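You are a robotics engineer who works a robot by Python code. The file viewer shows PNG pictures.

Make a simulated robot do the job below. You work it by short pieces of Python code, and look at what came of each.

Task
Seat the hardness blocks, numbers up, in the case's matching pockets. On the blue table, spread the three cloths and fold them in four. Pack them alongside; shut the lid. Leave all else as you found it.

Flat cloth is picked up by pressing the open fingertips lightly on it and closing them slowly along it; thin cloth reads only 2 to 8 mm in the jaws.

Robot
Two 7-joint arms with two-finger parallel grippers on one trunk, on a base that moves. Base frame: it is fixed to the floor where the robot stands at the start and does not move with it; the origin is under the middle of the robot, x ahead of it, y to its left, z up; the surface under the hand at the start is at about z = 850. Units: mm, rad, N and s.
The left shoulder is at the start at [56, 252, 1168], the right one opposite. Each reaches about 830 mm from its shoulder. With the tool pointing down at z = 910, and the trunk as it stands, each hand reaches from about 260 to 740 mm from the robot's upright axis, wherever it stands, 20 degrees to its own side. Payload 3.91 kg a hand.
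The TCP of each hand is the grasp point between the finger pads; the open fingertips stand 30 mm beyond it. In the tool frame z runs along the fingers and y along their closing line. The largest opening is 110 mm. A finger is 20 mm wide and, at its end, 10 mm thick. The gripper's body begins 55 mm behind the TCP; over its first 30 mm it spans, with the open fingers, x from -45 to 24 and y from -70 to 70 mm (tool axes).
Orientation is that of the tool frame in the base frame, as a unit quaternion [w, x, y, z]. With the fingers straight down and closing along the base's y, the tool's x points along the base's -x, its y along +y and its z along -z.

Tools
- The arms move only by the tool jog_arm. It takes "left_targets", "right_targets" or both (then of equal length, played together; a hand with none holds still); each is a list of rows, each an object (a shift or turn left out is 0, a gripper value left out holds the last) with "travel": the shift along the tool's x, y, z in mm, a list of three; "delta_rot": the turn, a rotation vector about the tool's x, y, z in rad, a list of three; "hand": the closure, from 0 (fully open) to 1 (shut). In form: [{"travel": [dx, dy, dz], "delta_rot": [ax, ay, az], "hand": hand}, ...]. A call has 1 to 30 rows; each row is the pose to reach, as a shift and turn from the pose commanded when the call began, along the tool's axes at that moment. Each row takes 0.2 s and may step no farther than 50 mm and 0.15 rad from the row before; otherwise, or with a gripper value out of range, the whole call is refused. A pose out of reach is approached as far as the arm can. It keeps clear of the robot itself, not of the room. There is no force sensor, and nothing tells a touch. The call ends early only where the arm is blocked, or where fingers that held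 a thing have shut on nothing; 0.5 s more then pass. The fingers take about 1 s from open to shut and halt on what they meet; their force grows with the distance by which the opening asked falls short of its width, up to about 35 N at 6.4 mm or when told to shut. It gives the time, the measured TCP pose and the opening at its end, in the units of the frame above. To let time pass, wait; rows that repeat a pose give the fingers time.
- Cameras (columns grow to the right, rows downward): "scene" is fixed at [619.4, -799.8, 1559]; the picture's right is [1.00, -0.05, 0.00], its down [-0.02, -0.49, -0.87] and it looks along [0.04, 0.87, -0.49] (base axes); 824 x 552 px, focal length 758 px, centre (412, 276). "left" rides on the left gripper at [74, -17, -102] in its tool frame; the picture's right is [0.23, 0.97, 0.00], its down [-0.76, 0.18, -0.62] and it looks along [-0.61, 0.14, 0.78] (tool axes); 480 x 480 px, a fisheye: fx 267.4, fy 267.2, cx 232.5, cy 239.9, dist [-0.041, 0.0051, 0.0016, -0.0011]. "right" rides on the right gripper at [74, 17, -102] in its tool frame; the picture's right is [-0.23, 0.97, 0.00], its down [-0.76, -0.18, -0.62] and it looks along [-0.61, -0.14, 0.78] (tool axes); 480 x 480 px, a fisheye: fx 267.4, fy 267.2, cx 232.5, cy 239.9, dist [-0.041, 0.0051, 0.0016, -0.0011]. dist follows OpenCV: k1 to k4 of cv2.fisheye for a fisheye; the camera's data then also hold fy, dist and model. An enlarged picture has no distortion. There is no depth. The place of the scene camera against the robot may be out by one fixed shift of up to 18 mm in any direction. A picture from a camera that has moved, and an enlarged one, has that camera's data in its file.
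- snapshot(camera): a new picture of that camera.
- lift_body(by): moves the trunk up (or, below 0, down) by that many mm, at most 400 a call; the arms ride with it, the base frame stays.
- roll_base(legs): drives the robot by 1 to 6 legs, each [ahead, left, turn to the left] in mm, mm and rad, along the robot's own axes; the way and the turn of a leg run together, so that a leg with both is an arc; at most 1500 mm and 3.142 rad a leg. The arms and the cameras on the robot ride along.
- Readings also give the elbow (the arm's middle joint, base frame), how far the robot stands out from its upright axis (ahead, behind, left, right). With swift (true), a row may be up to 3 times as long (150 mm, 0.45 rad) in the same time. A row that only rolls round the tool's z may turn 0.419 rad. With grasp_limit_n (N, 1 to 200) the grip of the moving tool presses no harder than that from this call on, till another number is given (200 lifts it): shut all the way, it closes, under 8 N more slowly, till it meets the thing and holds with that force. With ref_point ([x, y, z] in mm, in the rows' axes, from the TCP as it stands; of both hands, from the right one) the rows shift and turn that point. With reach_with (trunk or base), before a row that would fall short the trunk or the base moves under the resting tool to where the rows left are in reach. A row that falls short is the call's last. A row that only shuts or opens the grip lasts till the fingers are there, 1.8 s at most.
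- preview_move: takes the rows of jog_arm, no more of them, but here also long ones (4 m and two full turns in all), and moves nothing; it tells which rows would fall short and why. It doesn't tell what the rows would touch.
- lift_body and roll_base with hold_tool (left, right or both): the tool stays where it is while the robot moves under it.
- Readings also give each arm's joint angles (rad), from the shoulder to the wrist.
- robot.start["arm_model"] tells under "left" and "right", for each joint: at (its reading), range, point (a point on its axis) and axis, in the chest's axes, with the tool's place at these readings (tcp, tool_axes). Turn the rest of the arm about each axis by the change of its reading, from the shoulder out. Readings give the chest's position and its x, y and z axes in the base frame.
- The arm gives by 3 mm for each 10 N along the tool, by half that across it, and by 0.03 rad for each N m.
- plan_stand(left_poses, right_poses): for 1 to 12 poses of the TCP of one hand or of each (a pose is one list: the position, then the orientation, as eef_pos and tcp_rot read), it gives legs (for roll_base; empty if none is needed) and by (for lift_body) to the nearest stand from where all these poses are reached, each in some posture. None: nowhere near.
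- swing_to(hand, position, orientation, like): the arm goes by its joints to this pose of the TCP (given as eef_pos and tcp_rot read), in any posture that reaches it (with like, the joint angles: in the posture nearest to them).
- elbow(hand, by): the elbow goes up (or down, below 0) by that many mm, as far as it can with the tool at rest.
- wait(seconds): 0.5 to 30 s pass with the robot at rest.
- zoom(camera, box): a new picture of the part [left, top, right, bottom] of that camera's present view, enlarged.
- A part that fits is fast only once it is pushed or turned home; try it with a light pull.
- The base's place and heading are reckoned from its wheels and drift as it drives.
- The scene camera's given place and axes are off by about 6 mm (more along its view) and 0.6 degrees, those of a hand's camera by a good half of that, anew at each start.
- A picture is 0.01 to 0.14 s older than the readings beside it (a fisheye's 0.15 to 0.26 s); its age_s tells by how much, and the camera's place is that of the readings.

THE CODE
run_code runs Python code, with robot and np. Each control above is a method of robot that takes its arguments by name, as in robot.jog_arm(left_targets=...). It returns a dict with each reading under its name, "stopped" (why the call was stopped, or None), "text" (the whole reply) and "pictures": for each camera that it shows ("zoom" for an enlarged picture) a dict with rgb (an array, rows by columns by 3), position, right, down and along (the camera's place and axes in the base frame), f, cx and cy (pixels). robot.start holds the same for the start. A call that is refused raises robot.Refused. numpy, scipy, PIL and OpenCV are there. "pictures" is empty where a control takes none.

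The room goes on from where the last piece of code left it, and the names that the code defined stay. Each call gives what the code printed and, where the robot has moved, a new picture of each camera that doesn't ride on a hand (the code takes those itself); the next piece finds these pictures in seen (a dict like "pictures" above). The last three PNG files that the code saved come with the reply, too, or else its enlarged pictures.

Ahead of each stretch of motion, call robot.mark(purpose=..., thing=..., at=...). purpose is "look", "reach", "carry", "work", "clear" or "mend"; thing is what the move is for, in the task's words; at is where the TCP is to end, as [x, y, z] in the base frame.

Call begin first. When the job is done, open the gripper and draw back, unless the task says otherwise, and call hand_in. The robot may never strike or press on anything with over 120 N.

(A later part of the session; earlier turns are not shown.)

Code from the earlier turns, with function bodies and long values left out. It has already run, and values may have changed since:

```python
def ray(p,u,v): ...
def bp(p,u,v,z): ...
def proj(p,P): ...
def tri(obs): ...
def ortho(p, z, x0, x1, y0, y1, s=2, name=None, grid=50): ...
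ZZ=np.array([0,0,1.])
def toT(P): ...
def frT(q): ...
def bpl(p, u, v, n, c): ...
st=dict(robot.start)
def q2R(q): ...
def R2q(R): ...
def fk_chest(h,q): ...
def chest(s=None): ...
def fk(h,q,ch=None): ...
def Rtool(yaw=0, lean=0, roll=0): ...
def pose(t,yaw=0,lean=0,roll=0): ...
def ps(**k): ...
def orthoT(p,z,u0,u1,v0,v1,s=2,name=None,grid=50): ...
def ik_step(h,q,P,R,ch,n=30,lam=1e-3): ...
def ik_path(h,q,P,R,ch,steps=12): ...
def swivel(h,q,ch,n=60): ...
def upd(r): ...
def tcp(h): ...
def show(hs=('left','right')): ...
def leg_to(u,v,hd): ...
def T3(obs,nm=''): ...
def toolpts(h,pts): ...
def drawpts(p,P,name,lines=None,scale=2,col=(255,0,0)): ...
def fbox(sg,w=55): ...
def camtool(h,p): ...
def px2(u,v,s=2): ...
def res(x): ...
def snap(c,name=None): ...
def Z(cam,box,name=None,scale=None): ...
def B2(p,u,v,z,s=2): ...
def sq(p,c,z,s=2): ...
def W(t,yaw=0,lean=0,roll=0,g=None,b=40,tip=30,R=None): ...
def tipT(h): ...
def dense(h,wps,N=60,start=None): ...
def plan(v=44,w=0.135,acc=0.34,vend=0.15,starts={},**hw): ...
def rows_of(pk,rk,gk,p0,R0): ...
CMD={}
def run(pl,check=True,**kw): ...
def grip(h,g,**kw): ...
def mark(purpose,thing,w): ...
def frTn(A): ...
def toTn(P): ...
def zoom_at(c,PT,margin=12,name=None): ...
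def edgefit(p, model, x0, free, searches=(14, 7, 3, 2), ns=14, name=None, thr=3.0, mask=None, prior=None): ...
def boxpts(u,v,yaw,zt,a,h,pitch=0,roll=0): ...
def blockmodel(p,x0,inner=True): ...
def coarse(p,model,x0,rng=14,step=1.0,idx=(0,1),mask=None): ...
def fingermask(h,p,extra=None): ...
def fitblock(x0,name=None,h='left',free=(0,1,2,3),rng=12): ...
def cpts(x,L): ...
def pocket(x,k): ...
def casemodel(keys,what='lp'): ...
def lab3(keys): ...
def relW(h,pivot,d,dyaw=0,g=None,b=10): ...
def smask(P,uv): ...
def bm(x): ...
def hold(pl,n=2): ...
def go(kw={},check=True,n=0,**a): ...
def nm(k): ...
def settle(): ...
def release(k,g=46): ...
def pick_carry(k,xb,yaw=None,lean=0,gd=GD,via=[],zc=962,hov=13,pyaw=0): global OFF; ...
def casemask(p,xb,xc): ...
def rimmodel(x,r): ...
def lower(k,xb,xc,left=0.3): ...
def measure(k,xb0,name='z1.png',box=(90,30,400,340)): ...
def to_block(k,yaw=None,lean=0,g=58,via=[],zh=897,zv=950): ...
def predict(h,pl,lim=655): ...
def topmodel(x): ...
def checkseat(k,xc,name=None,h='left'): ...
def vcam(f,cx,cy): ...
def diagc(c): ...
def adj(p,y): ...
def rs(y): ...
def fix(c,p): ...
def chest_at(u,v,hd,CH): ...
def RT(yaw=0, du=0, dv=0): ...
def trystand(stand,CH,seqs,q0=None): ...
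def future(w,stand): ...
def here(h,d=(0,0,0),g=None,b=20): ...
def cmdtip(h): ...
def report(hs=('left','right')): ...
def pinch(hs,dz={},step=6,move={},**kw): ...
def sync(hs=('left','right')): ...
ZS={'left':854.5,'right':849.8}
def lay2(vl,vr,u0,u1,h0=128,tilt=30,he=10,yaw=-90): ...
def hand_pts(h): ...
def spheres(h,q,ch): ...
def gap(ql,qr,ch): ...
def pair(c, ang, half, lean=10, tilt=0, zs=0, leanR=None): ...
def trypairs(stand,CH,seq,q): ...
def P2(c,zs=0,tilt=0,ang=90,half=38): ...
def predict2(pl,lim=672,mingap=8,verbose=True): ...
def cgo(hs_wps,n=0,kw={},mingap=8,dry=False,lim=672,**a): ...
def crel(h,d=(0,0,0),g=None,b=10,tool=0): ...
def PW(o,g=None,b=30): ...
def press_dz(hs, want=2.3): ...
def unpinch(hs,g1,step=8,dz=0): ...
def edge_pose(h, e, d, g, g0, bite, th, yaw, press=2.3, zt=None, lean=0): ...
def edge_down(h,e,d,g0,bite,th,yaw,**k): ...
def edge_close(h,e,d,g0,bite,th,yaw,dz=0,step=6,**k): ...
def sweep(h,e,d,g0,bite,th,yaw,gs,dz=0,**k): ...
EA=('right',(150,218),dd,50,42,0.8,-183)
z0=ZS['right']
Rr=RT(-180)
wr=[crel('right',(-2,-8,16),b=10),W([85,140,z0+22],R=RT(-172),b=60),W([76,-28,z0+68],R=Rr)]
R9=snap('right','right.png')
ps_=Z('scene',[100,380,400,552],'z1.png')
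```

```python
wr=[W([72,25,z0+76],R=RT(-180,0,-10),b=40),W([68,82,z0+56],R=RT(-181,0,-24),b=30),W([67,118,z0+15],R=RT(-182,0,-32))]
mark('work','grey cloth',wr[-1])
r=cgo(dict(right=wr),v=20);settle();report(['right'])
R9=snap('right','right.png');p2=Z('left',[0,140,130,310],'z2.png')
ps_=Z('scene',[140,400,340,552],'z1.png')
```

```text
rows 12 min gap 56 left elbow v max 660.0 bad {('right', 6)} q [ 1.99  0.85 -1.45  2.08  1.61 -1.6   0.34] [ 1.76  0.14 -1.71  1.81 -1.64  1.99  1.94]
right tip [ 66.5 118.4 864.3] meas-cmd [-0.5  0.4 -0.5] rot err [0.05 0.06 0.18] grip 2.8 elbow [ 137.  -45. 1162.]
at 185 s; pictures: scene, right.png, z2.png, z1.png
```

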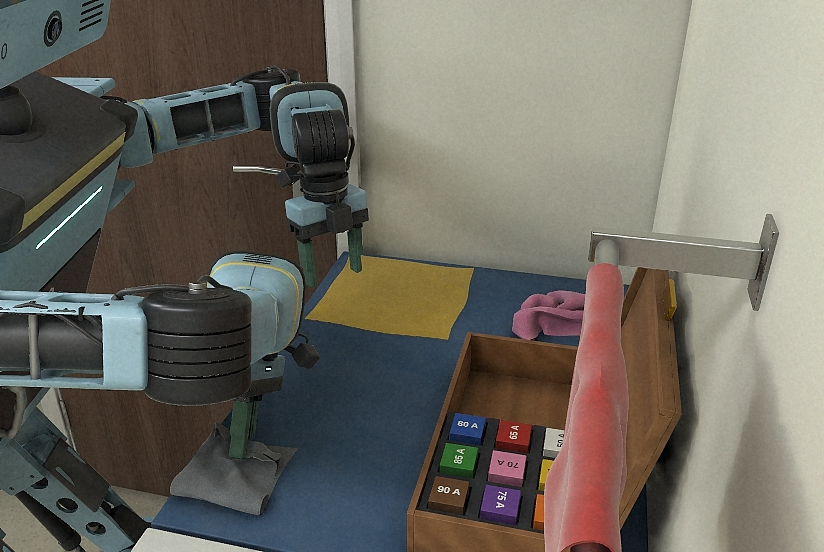

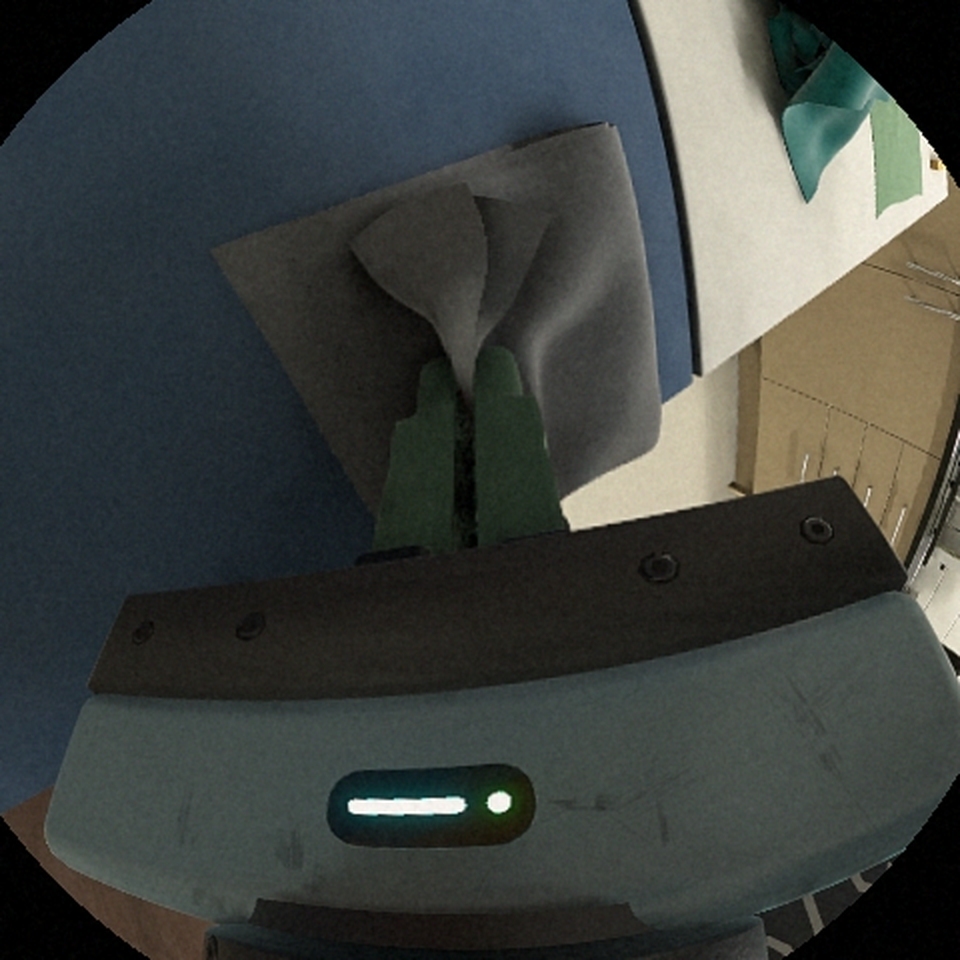

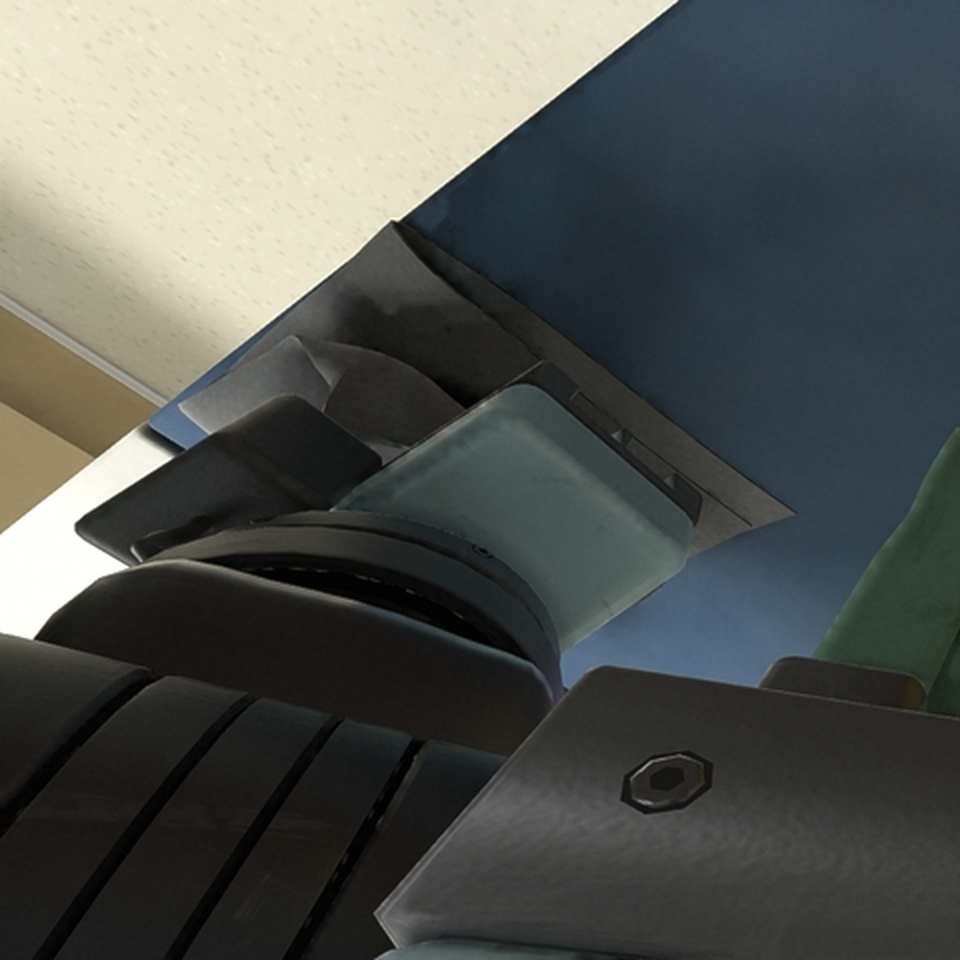

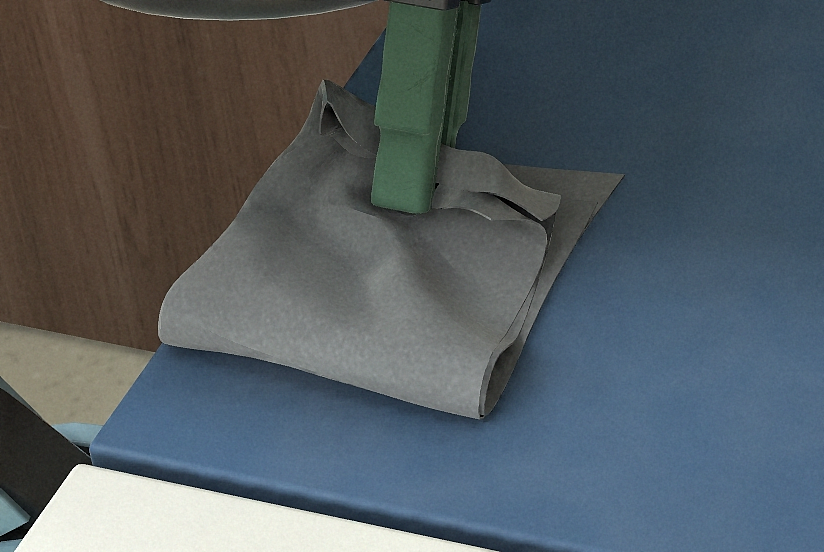

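```python
mark('clear','grey cloth',CMD['right'][0]+[0,0,60])
h='right';gs=np.array([13.,20,27,27]);d=[0.5,2,3.5,3.5]
r=run({h:(np.array([CMD[h][0]+x*ZZ for x in d]),np.array([CMD[h][1]]*4),gs,*CMD[h])},check=False);settle();report([h])
R9=snap('right','right.png');ps_=Z('scene',[160,405,320,530],'z1.png')
```

```text
right tip [ 66.7 118.5 867.7] meas-cmd [-0.3  0.5 -0.6] rot err [0.16 0.04 0.17] grip 26.6 elbow [ 137.  -45. 1164.]
at 188 s; pictures: scene, right.png, z1.png
```

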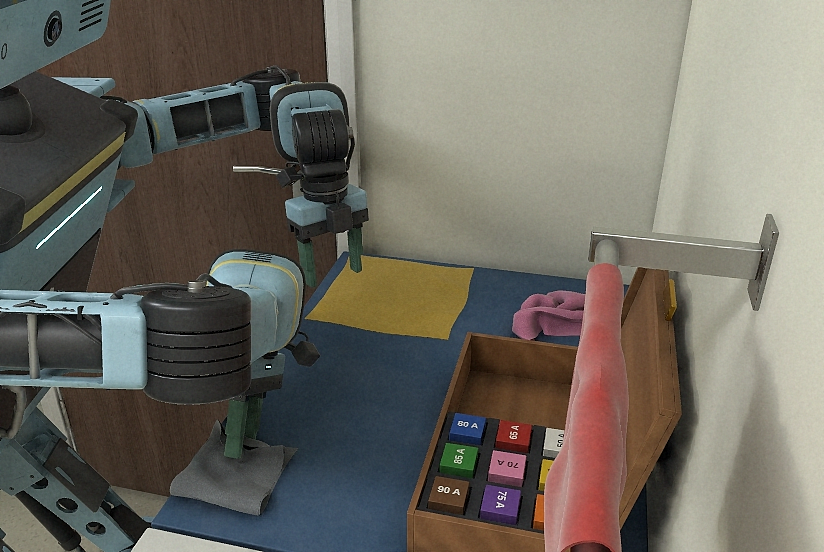

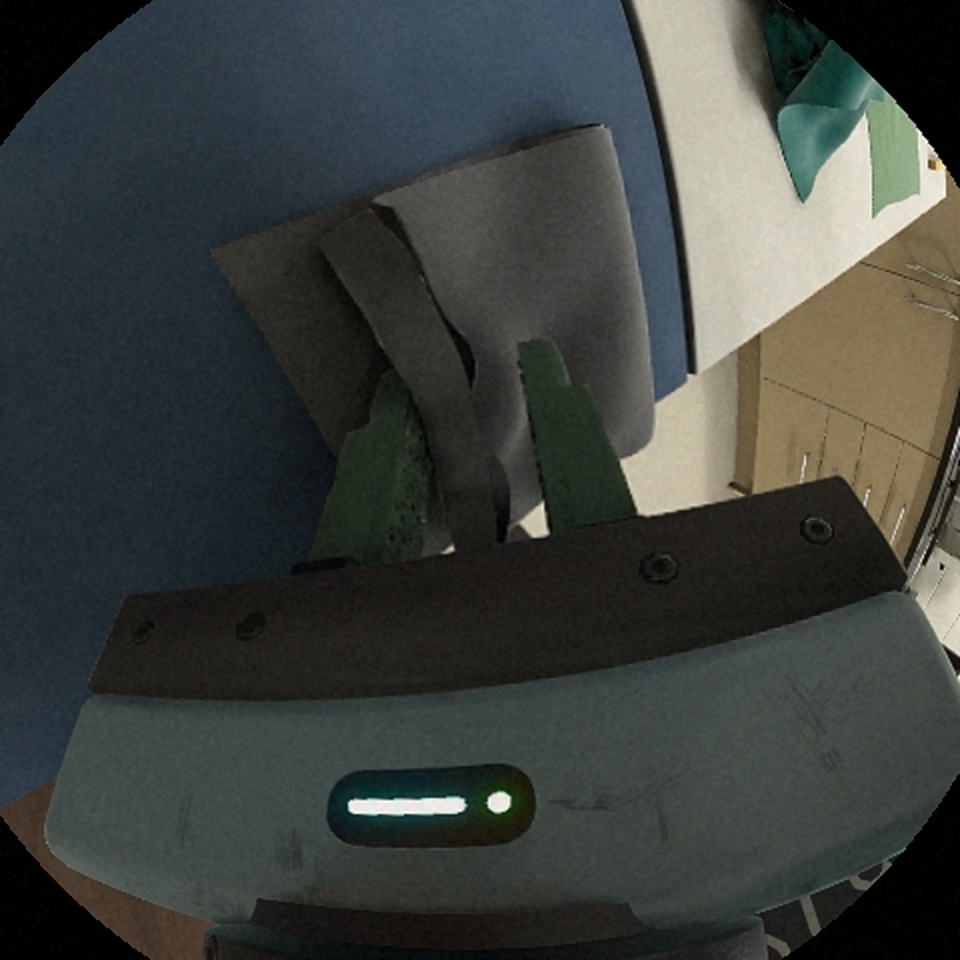

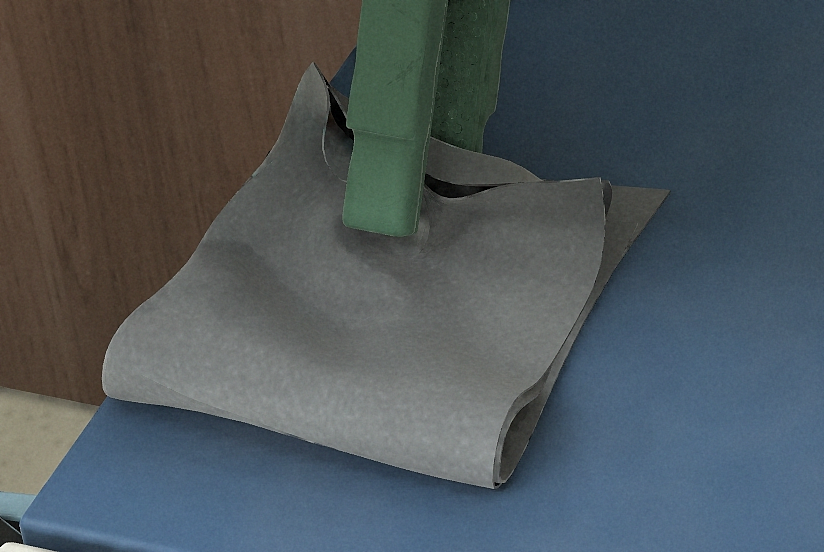

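```python
wr=[crel('right',(0,48,2),b=15),W([95,165,z0+70],R=RT(-170,0,-15),b=40),W([150,130,z0+125],R=RT(-120),g=50)]
wl=[W([112,412,985],R=Rtool(-48,2),g=74),W([130,460,945],R=Rtool(-70,-8),g=88),W([144,497,ZS['left']+28],R=Rtool(-90,-14),g=100)]
mark('reach','yellow cloth',wl[-1])
r=cgo(dict(right=wr,left=wl),v=34);settle();report()
R9=snap('right','right.png');L9=snap('left','left.png');ps_=Z('scene',[160,405,320,530],'z1.png')
```

```text
rows 14 min gap 28 left elbow v max 660.0 bad set() q [ 1.89  0.81 -1.68  1.84  1.31 -1.61 -0.71] [ 2.09  0.49 -1.62  1.92 -1.48  1.54  0.57]
left tip [143.7 497.2 882.5] meas-cmd [-0.3  0.2 -0. ] rot err [ 0.3  -0.08 -0.17] grip 99.0 elbow [ -79.  652. 1143.]
right tip [149.9 130.4 974. ] meas-cmd [-0.1  0.4 -0.8] rot err [-0.08  0.21  0.18] grip 50.8 elbow [ 134. -178. 1203.]
at 191 s; pictures: scene, right.png, left.png, z1.png
```

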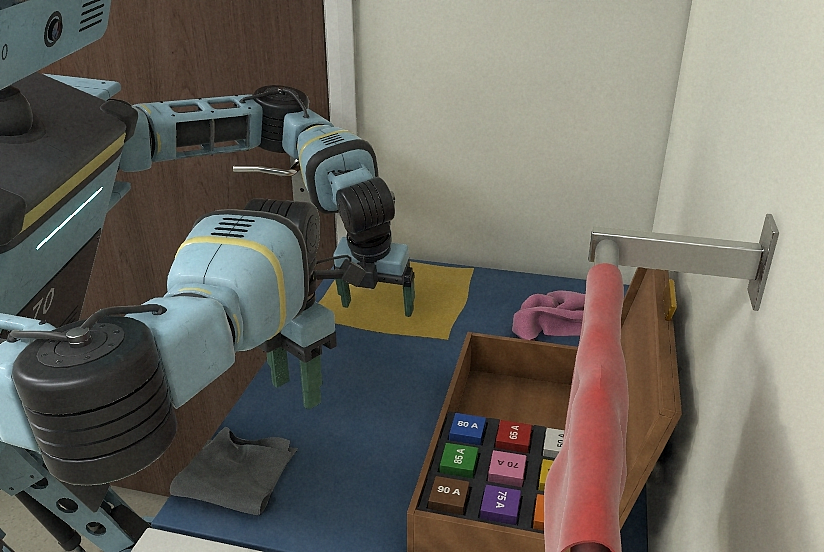

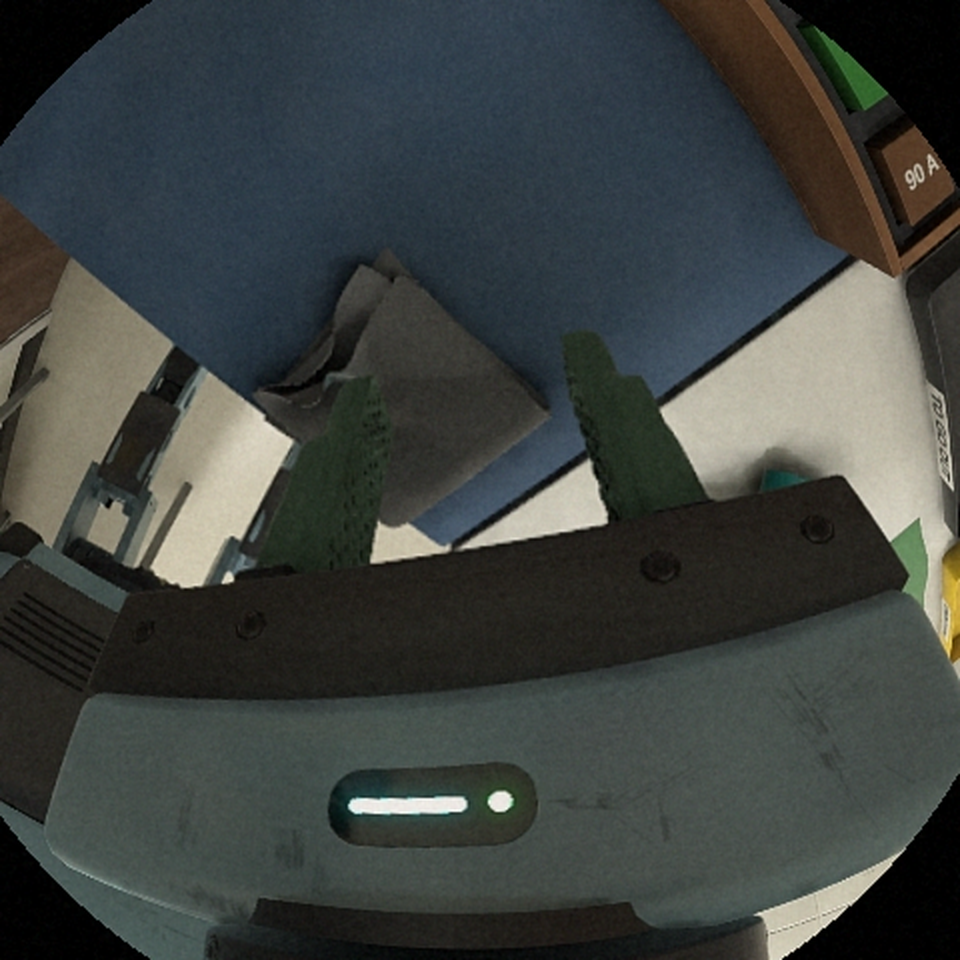

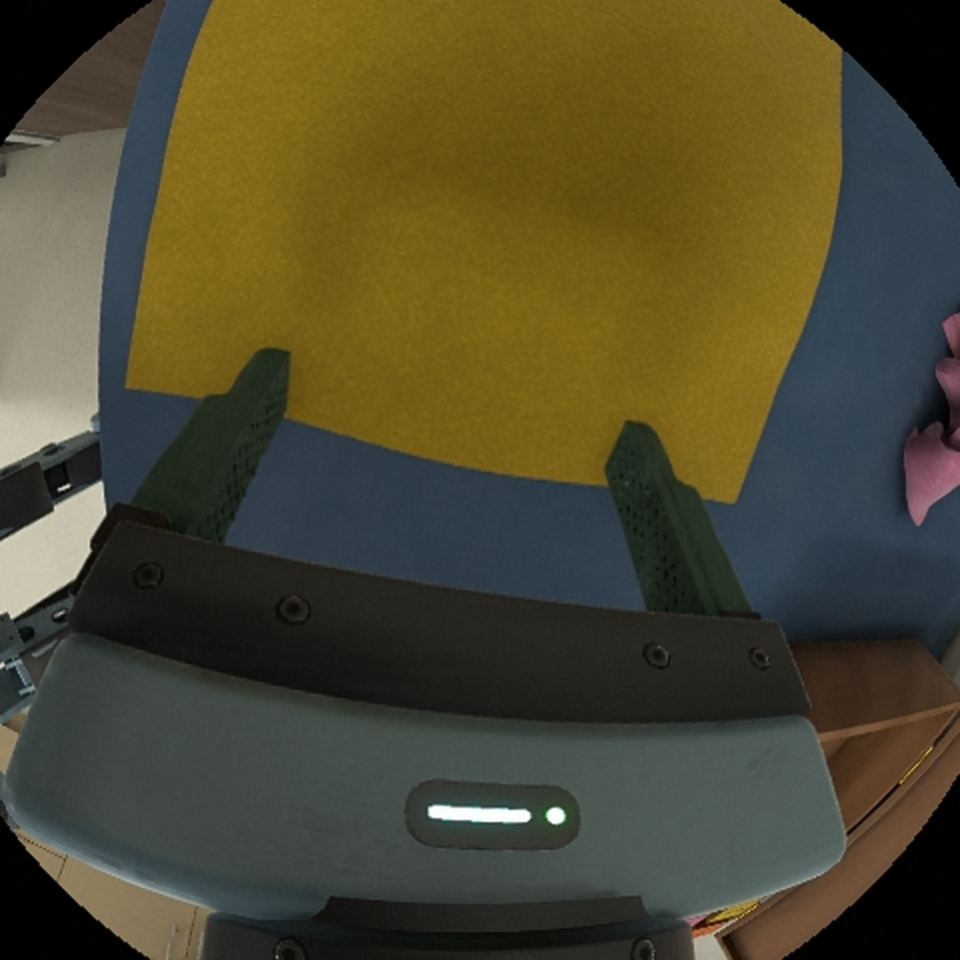

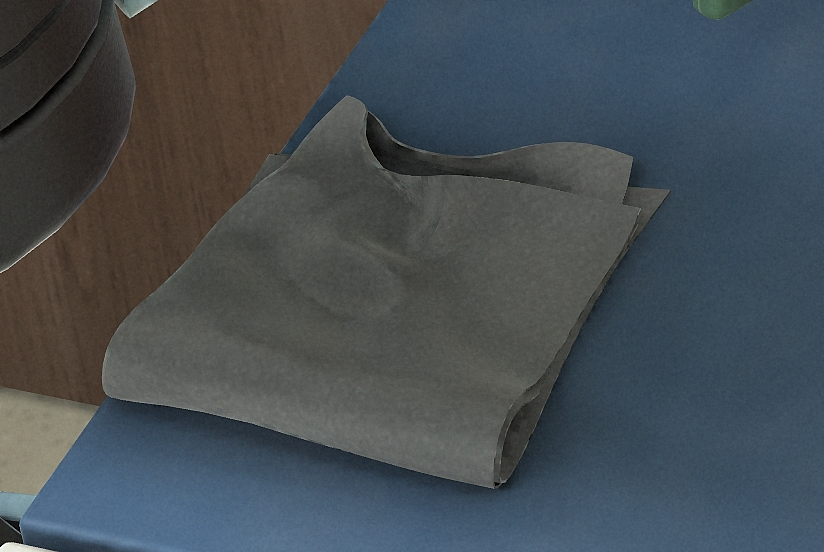

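```python
p1=Z('right',[115,115,285,275],'z2.png')
b=orthoT(p1,858,-30,170,0,200,4,'o2.png',20)
p2=Z('left',[0,330,130,480],'z3.png')
```

```text
at 191 s; pictures: z2.png, o2.png, z3.png
```

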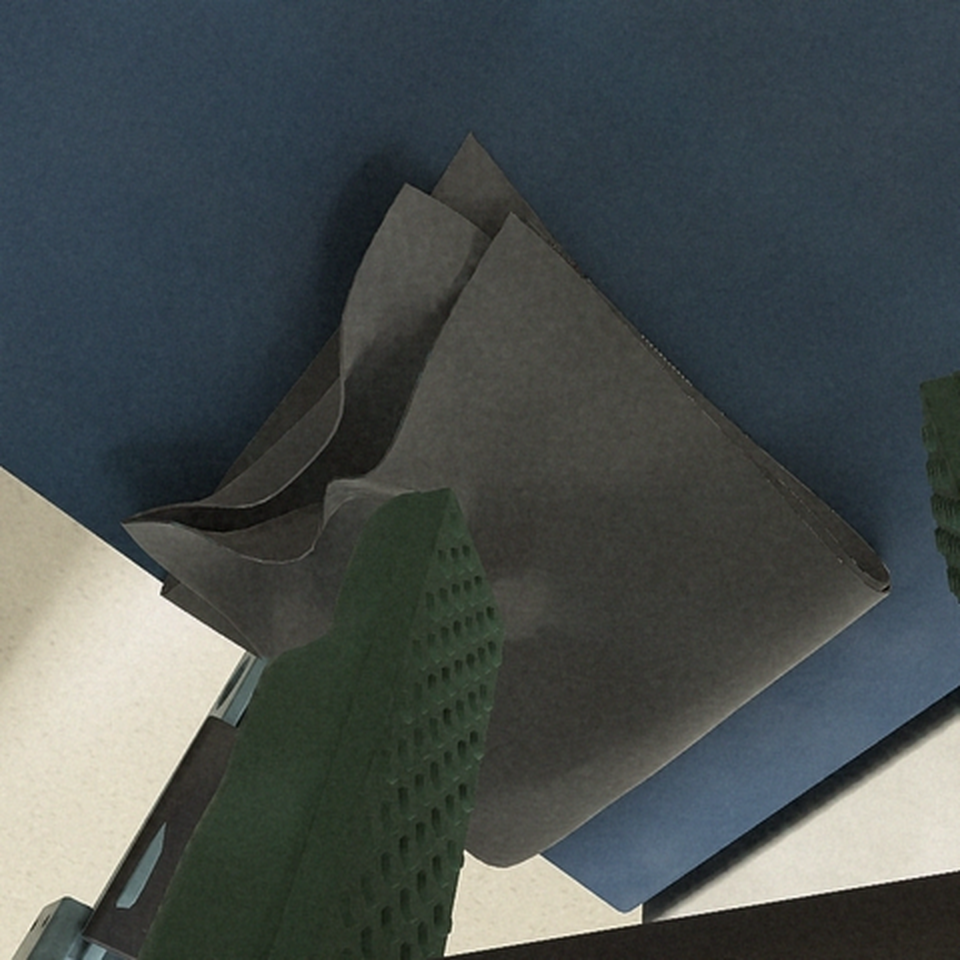

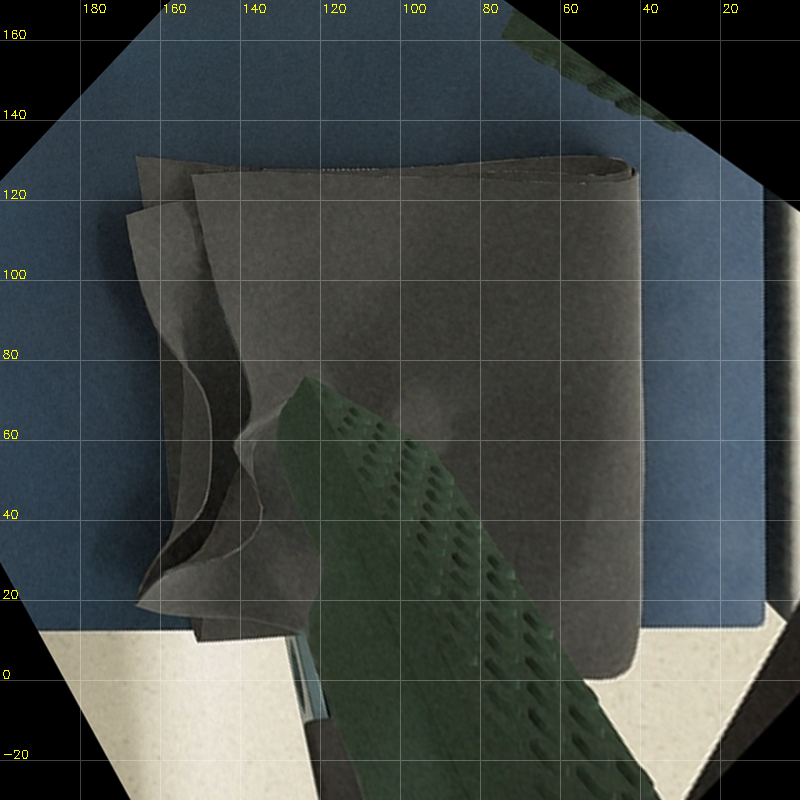

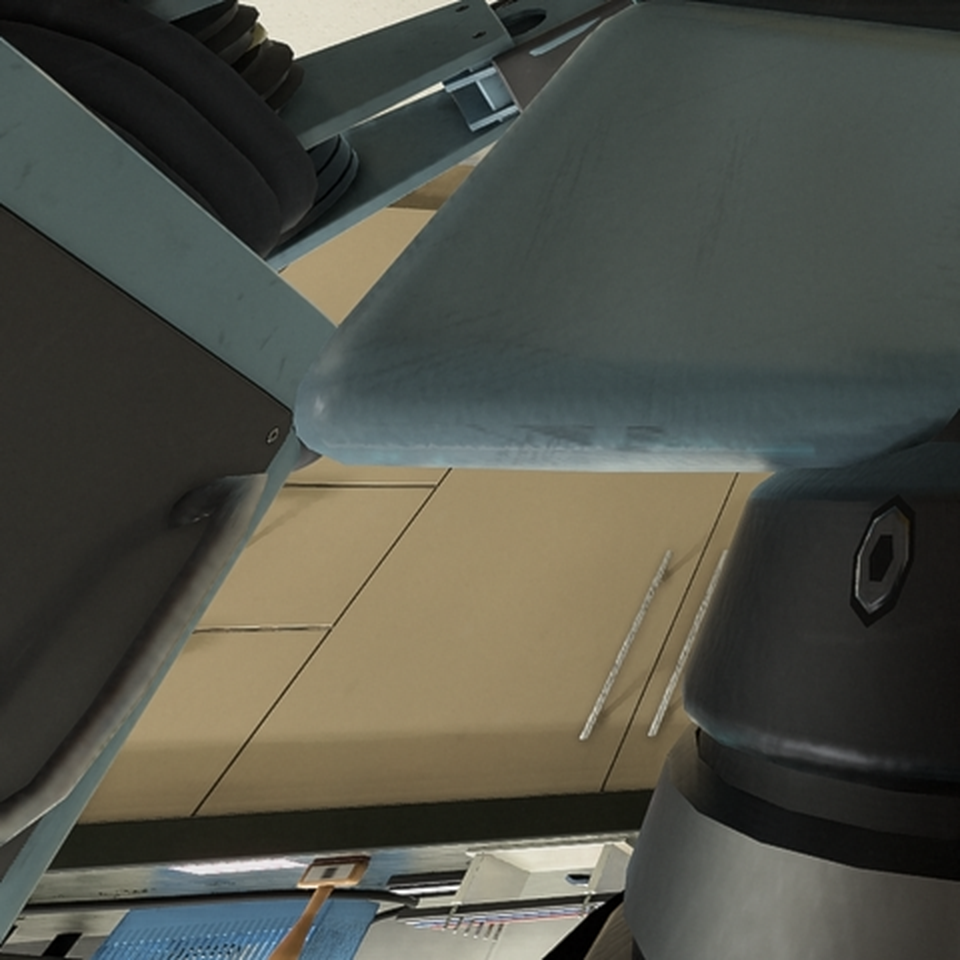

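```python
T3([(p1,*px2(120,524)),(ps_,348,96)],'ruffle peak')
T3([(p1,*px2(406,183)),(ps_,633,157)],'3rd layer corner')
T3([(p1,*px2(511,212)),(ps_,640,208)],'top corner')
T3([(p1,*px2(470,130)),(ps_,670,189)],'bottom corner')
T3([(p1,*px2(161,594)),(ps_,268,154)],'bottom near corner')
T3([(p1,*px2(328,484)),(ps_,420,177)],'top edge mid')
```

```text
ruffle peak [ 26.8 166.9 868.9] [0.3 0.3]
3rd layer corner [119.  168.9 864. ] [0.7 0.7]
top corner [127.7 152.5 860.1] [0.7 0.7]
bottom corner [131.6 166.4 856.3] [0.6 0.6]
bottom near corner [  7.1 150.1 855. ] [0.3 0.3]
top edge mid [ 62.2 142.8 865.1] [0. 0.]
at 191 s; pictures: none, as the robot has not moved
```

```python
zl=ZS['left']
w=W([144,497,zl+1.7-2.6],R=Rtool(-90,-14),g=100)
r=cgo(dict(left=[dict(w,p=w['p']+9*ZZ,b=4),w]),v=20,vend=0.08,acc=0.25,n=1);report(['left'])
dz=press_dz(['left'],2.7)['left'];print(dz)
wl=[W([146,400,zl+1.2-2.6+dz],R=Rtool(-90,-10)),W([148,250,zl+0.3-2.6+dz],R=Rtool(-90,-2))]
wr=[W([165,70,z0+115],R=RT(-105)),W([165,55,z0+105],R=RT(-90))]
mark('work','yellow cloth',wl[-1])
r=cgo(dict(left=wl,right=wr),v=24);report()
L9=snap('left','left.png')
```

```text
rows 5 min gap 187 left elbow v max 652.0 bad set() q [ 1.85  0.8  -1.7   1.81  1.26 -1.56 -0.71] [ 2.1   0.49 -1.63  1.93 -1.48  1.53  0.57]
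left tip [144.1 497.5 856.8] meas-cmd [0.1 0.5 3.2] rot err [-0.23 -0.01  0.18] grip 98.8 elbow [ -78.  650. 1131.]
0.49037397866748034
rows 13 min gap 41 left elbow v max 645.0 bad set() q [ 1.77  0.31 -1.6   1.71  1.35 -1.54 -0.35] [ 2.06  0.71 -1.65  2.02 -1.53  1.52 -0.08]
left tip [148.2 252.3 854.7] meas-cmd [0.2 2.3 2. ] rot err [ 0.04  0.45 -0.33] grip 99.0 elbow [  16.  520. 1099.]
right tip [164.3  55.2 954. ] meas-cmd [-0.7  0.2 -0.8] rot err [-0.25 -0.04  0.25] grip 50.8 elbow [ 111. -250. 1189.]
at 196 s; pictures: scene, left.png
```

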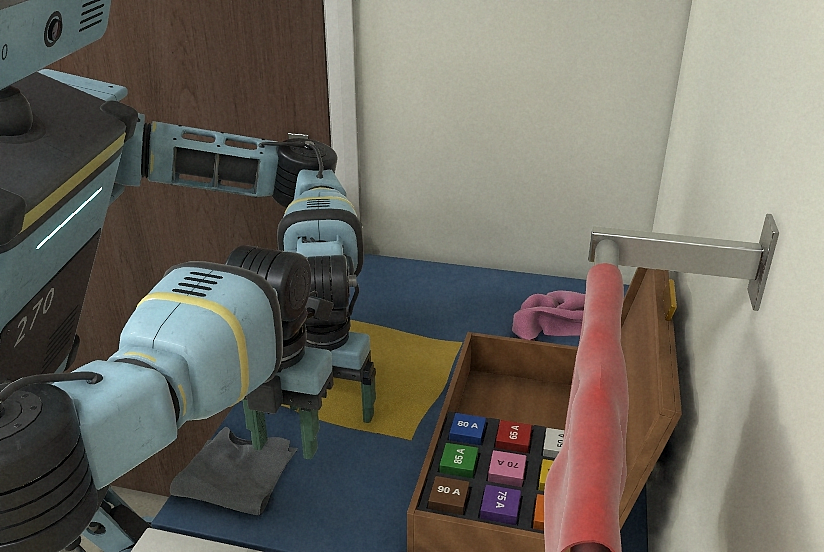

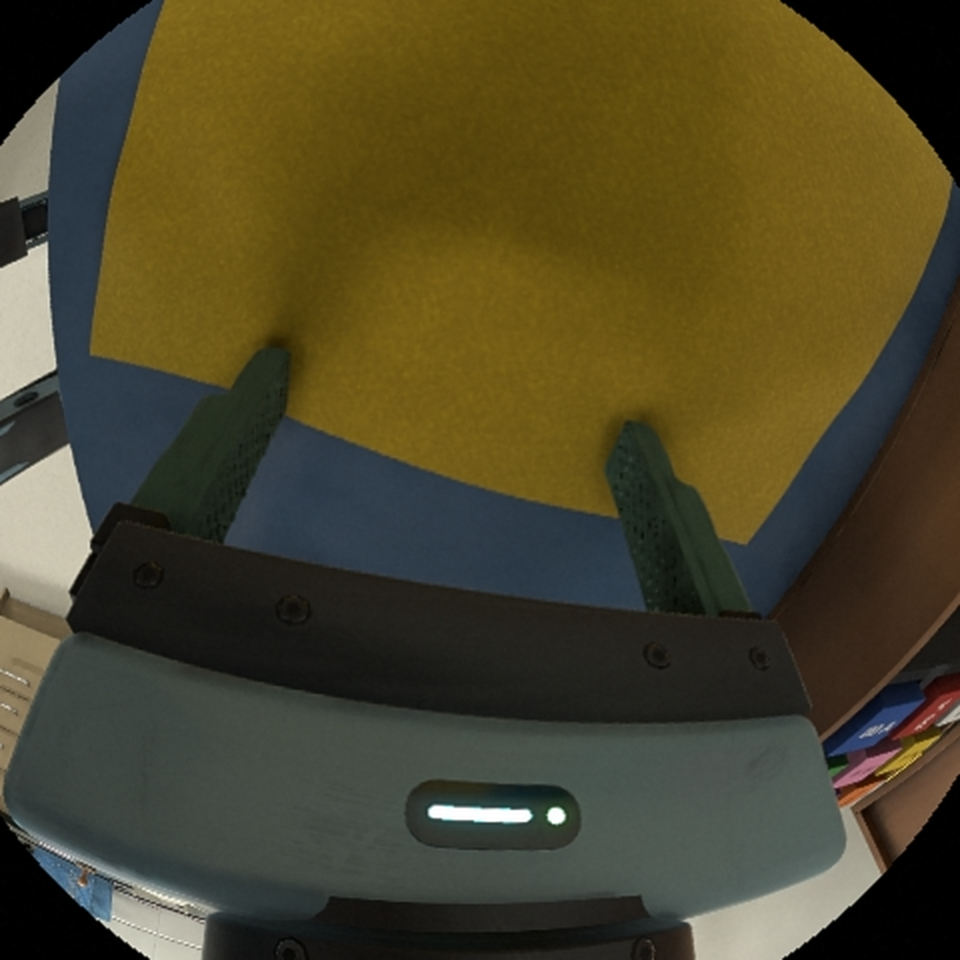

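```python
print(B2(L9,91,354,854.5),B2(L9,747,545,854.5))
S=snap('scene');print([toT(bp(S,u,v,853)).round(1) for u,v in((412,439),(463,343))])
a,b=B2(L9,91,354,854.5)[:2],B2(L9,747,545,854.5)[:2];e=(b-a)/np.linalg.norm(b-a);nv=np.array([-e[1],e[0]]);ang=np.degrees(np.arctan2(e[1],e[0]));m=(a+b)/2
print(ang,m,np.linalg.norm(b-a))
pr=m+nv*33;pl_=m+nv*215;print(pr,pl_)
wl=[crel('left',(0,5,28),b=18),W([*pl_,zl+42],R=RT(-90+ang),g=50)]
wr=[crel('right',(0,10,0)),W([*pr,z0+42],R=RT(-90+ang),g=50)]
mark('reach','yellow cloth',W([*pl_,zl],R=RT(-90+ang)))
r=cgo(dict(left=wl,right=wr),v=38);settle();report()
L7=snap('left','left.png');R7=snap('right','right.png')
```

```text
[ 26.16 250.67 854.5 ] [269.62 223.25 854.5 ]
[array([273.7, 226.2, 853. ]), array([296.4, 472.3, 853. ])]
-6.426213528330774 [147.89 236.96] 245.0021380895615
[151.58 269.75] [171.95 450.61]
rows 9 min gap 35 left elbow v max 643.0 bad set() q [ 1.84  0.77 -1.52  1.72  1.46 -1.53 -0.91] [ 1.94  0.06 -1.69  1.49 -1.6   1.44  0.16]
left tip [172.  450.8 896.1] meas-cmd [ 0.   0.2 -0.4] rot err [-0.06  0.1   0.15] grip 49.0 elbow [ -69.  643. 1132.]
right tip [151.6 270.1 892.1] meas-cmd [-0.   0.3  0.3] rot err [-0.13  0.19  0.08] grip 50.8 elbow [ 136.  -36. 1151.]
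at 199 s; pictures: scene, left.png, right.png
```

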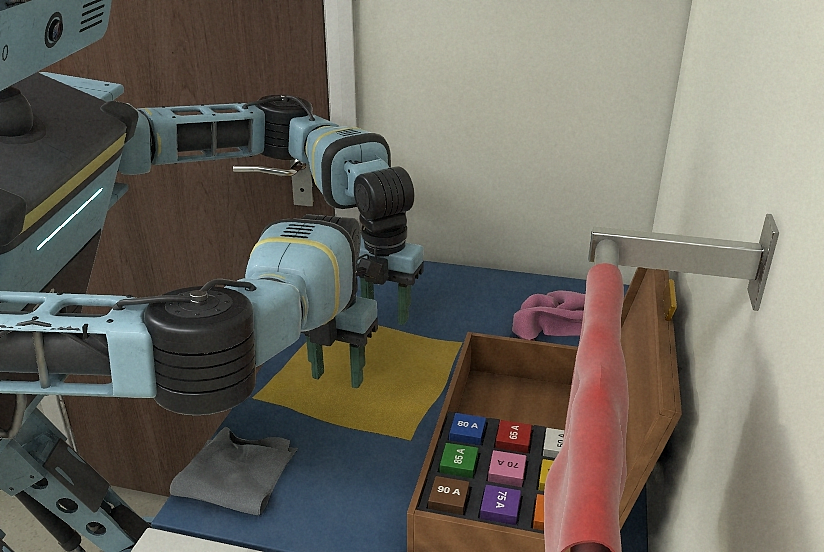

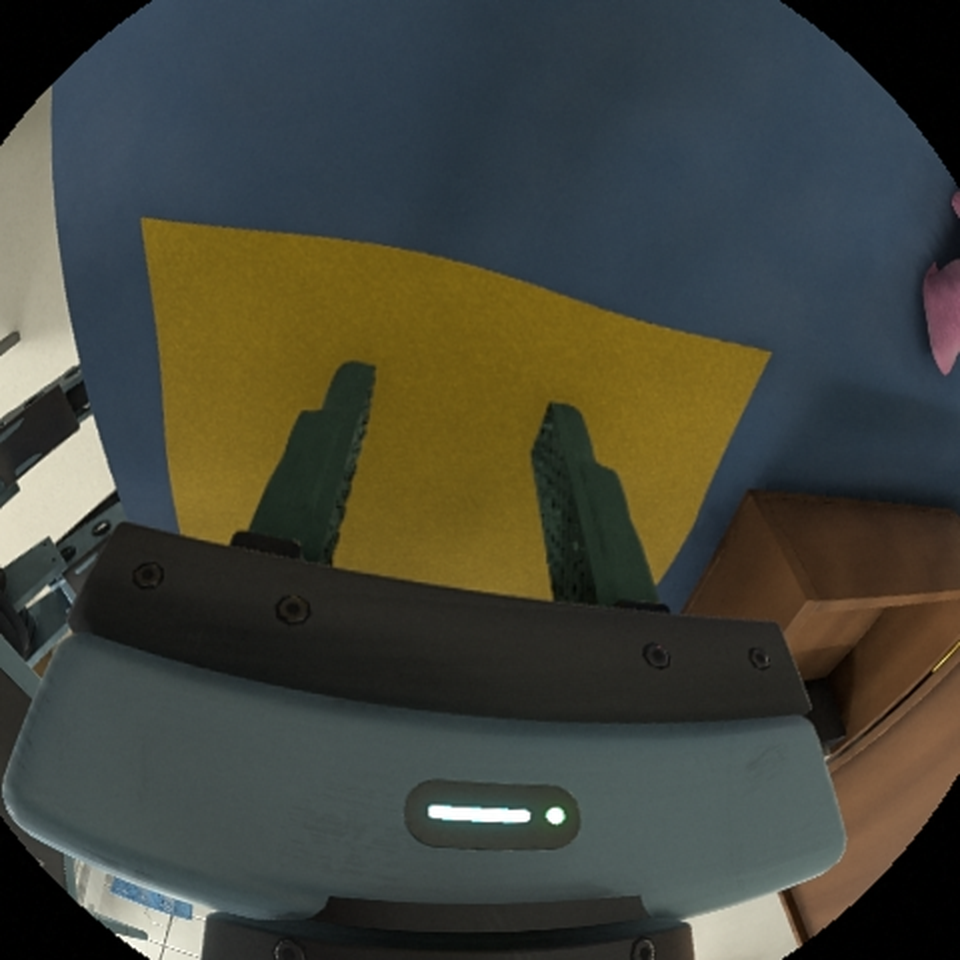

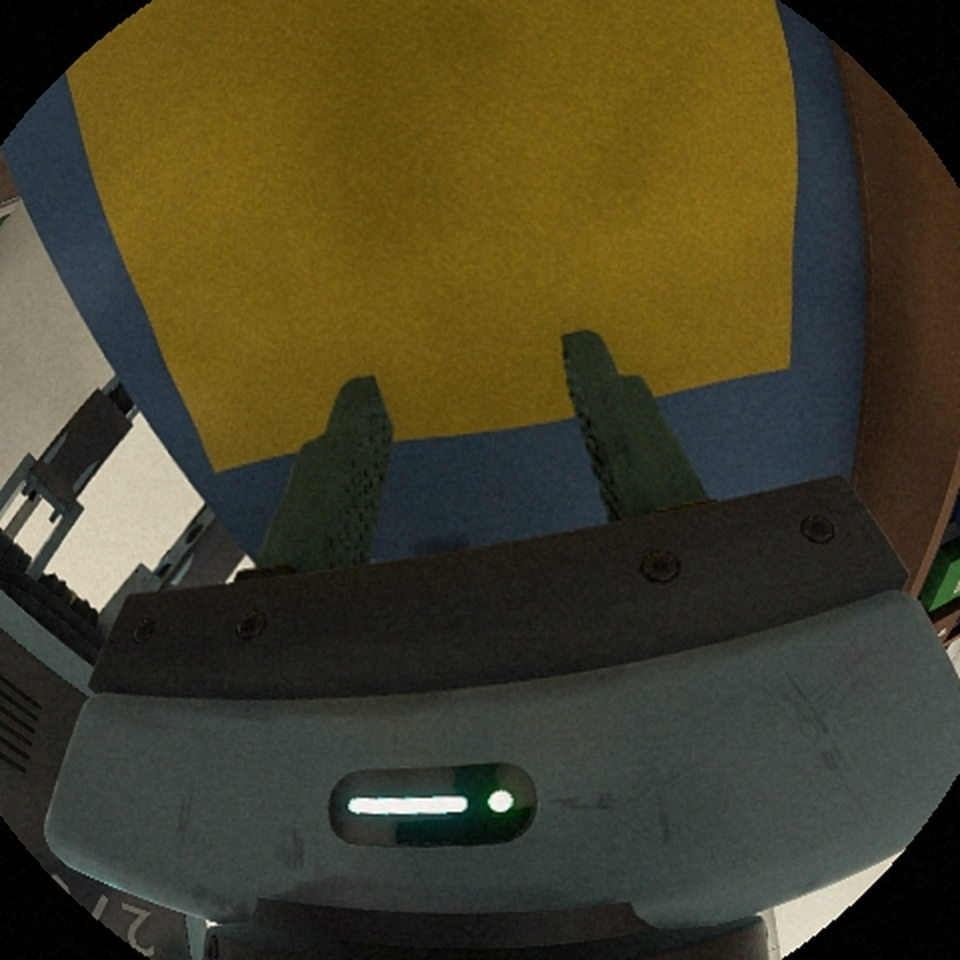

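```python
def midline(p,z,c1,c2,e1,e2,inward,inset=35):
    a,b=B2(p,*c1,z)[:2],B2(p,*c2,z)[:2];e=(b-a)/np.linalg.norm(b-a);n=np.array([-e[1],e[0]])*inward
    s=0.35*((a+b)/2)@e+0.65*((B2(p,*e1,z)+B2(p,*e2,z))[:2]/2)@e
    print(a,b,np.linalg.norm(b-a).round(1),'corner mid',((a+b)/2@e).round(1),'edge mid',(((B2(p,*e1,z)+B2(p,*e2,z))[:2]/2)@e).round(1),'depths',((B2(p,*e1,z)[:2]-a)@n).round(),((B2(p,*e2,z)[:2]-a)@n).round())
    return e*s+n*(a@n+inset),np.degrees(np.arctan2(e[1],e[0]))
pL,aL=midline(L7,854,(141,217),(772,352),(156,318),(735,420),-1)
pR,aR=midline(R7,849.5,(217,472),(790,367),(184,388),(793,290),1)
print(pL,aL,pR,aR,np.linalg.norm(pL-pR))
def fold1_pinch(pL,pR,ang,thing):
    Rq=RT(-90+ang)
    wl=W([*pL,zl-2.3],R=Rq,g=50);wr=W([*pR,z0-2.3],R=Rq,g=50)
    mark('reach',thing,wl)
    r=cgo(dict(left=[dict(wl,p=wl['p']+10*ZZ,b=5),wl],right=[dict(wr,p=wr['p']+10*ZZ,b=5),wr]),v=20,vend=0.08,acc=0.25,n=1);report()
    dz=press_dz(['left','right']);mark('work',thing,wl)
    r=pinch(['left','right'],dz=dz,step=7)
    if r.get('stopped'):sync()
    report();return min(st['left_grip_width'],st['right_grip_width'])
g=fold1_pinch(pL,pR,(aL+aR)/2,'yellow cloth')
L8=snap('left','left.png');R8=snap('right','right.png')
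```

```text
[ 50.46 499.59] [293.64 471.52] 244.8 corner mid 115.3 edge mid 118.3 depths 41.0 34.0
[ 25.64 248.69] [272.06 218.58] 248.3 corner mid 119.4 edge mid 121.7 depths 43.0 34.0
[169.99 450.56] -6.583143154062223 [154.59 268.2 ] -6.967075253343898 183.01363797776378
rows 6 min gap 42 left elbow v max 643.0 bad set() q [ 1.77  0.76 -1.57  1.7   1.4  -1.45 -0.92] [ 1.88  0.05 -1.74  1.45 -1.66  1.39  0.15]
left tip [170.2 450.7 854.8] meas-cmd [0.2 0.1 2.6] rot err [-0.28  0.23  0.31] grip 49.0 elbow [ -70.  640. 1113.]
right tip [154.3 268.4 850.2] meas-cmd [-0.3  0.2  2.7] rot err [0.03 0.16 0.15] grip 48.2 elbow [ 133.  -34. 1127.]
left tip [170.5 450.3 855. ] meas-cmd [ 0.5 -0.2  2.5] rot err [-0.03 -0.16  0.15] grip 1.8 elbow [ -70.  641. 1112.]
right tip [154.8 268.8 850.2] meas-cmd [0.2 0.6 2.3] rot err [0.   0.41 0.15] grip 1.8 elbow [ 133.  -35. 1127.]
at 204 s; pictures: scene, left.png, right.png
```

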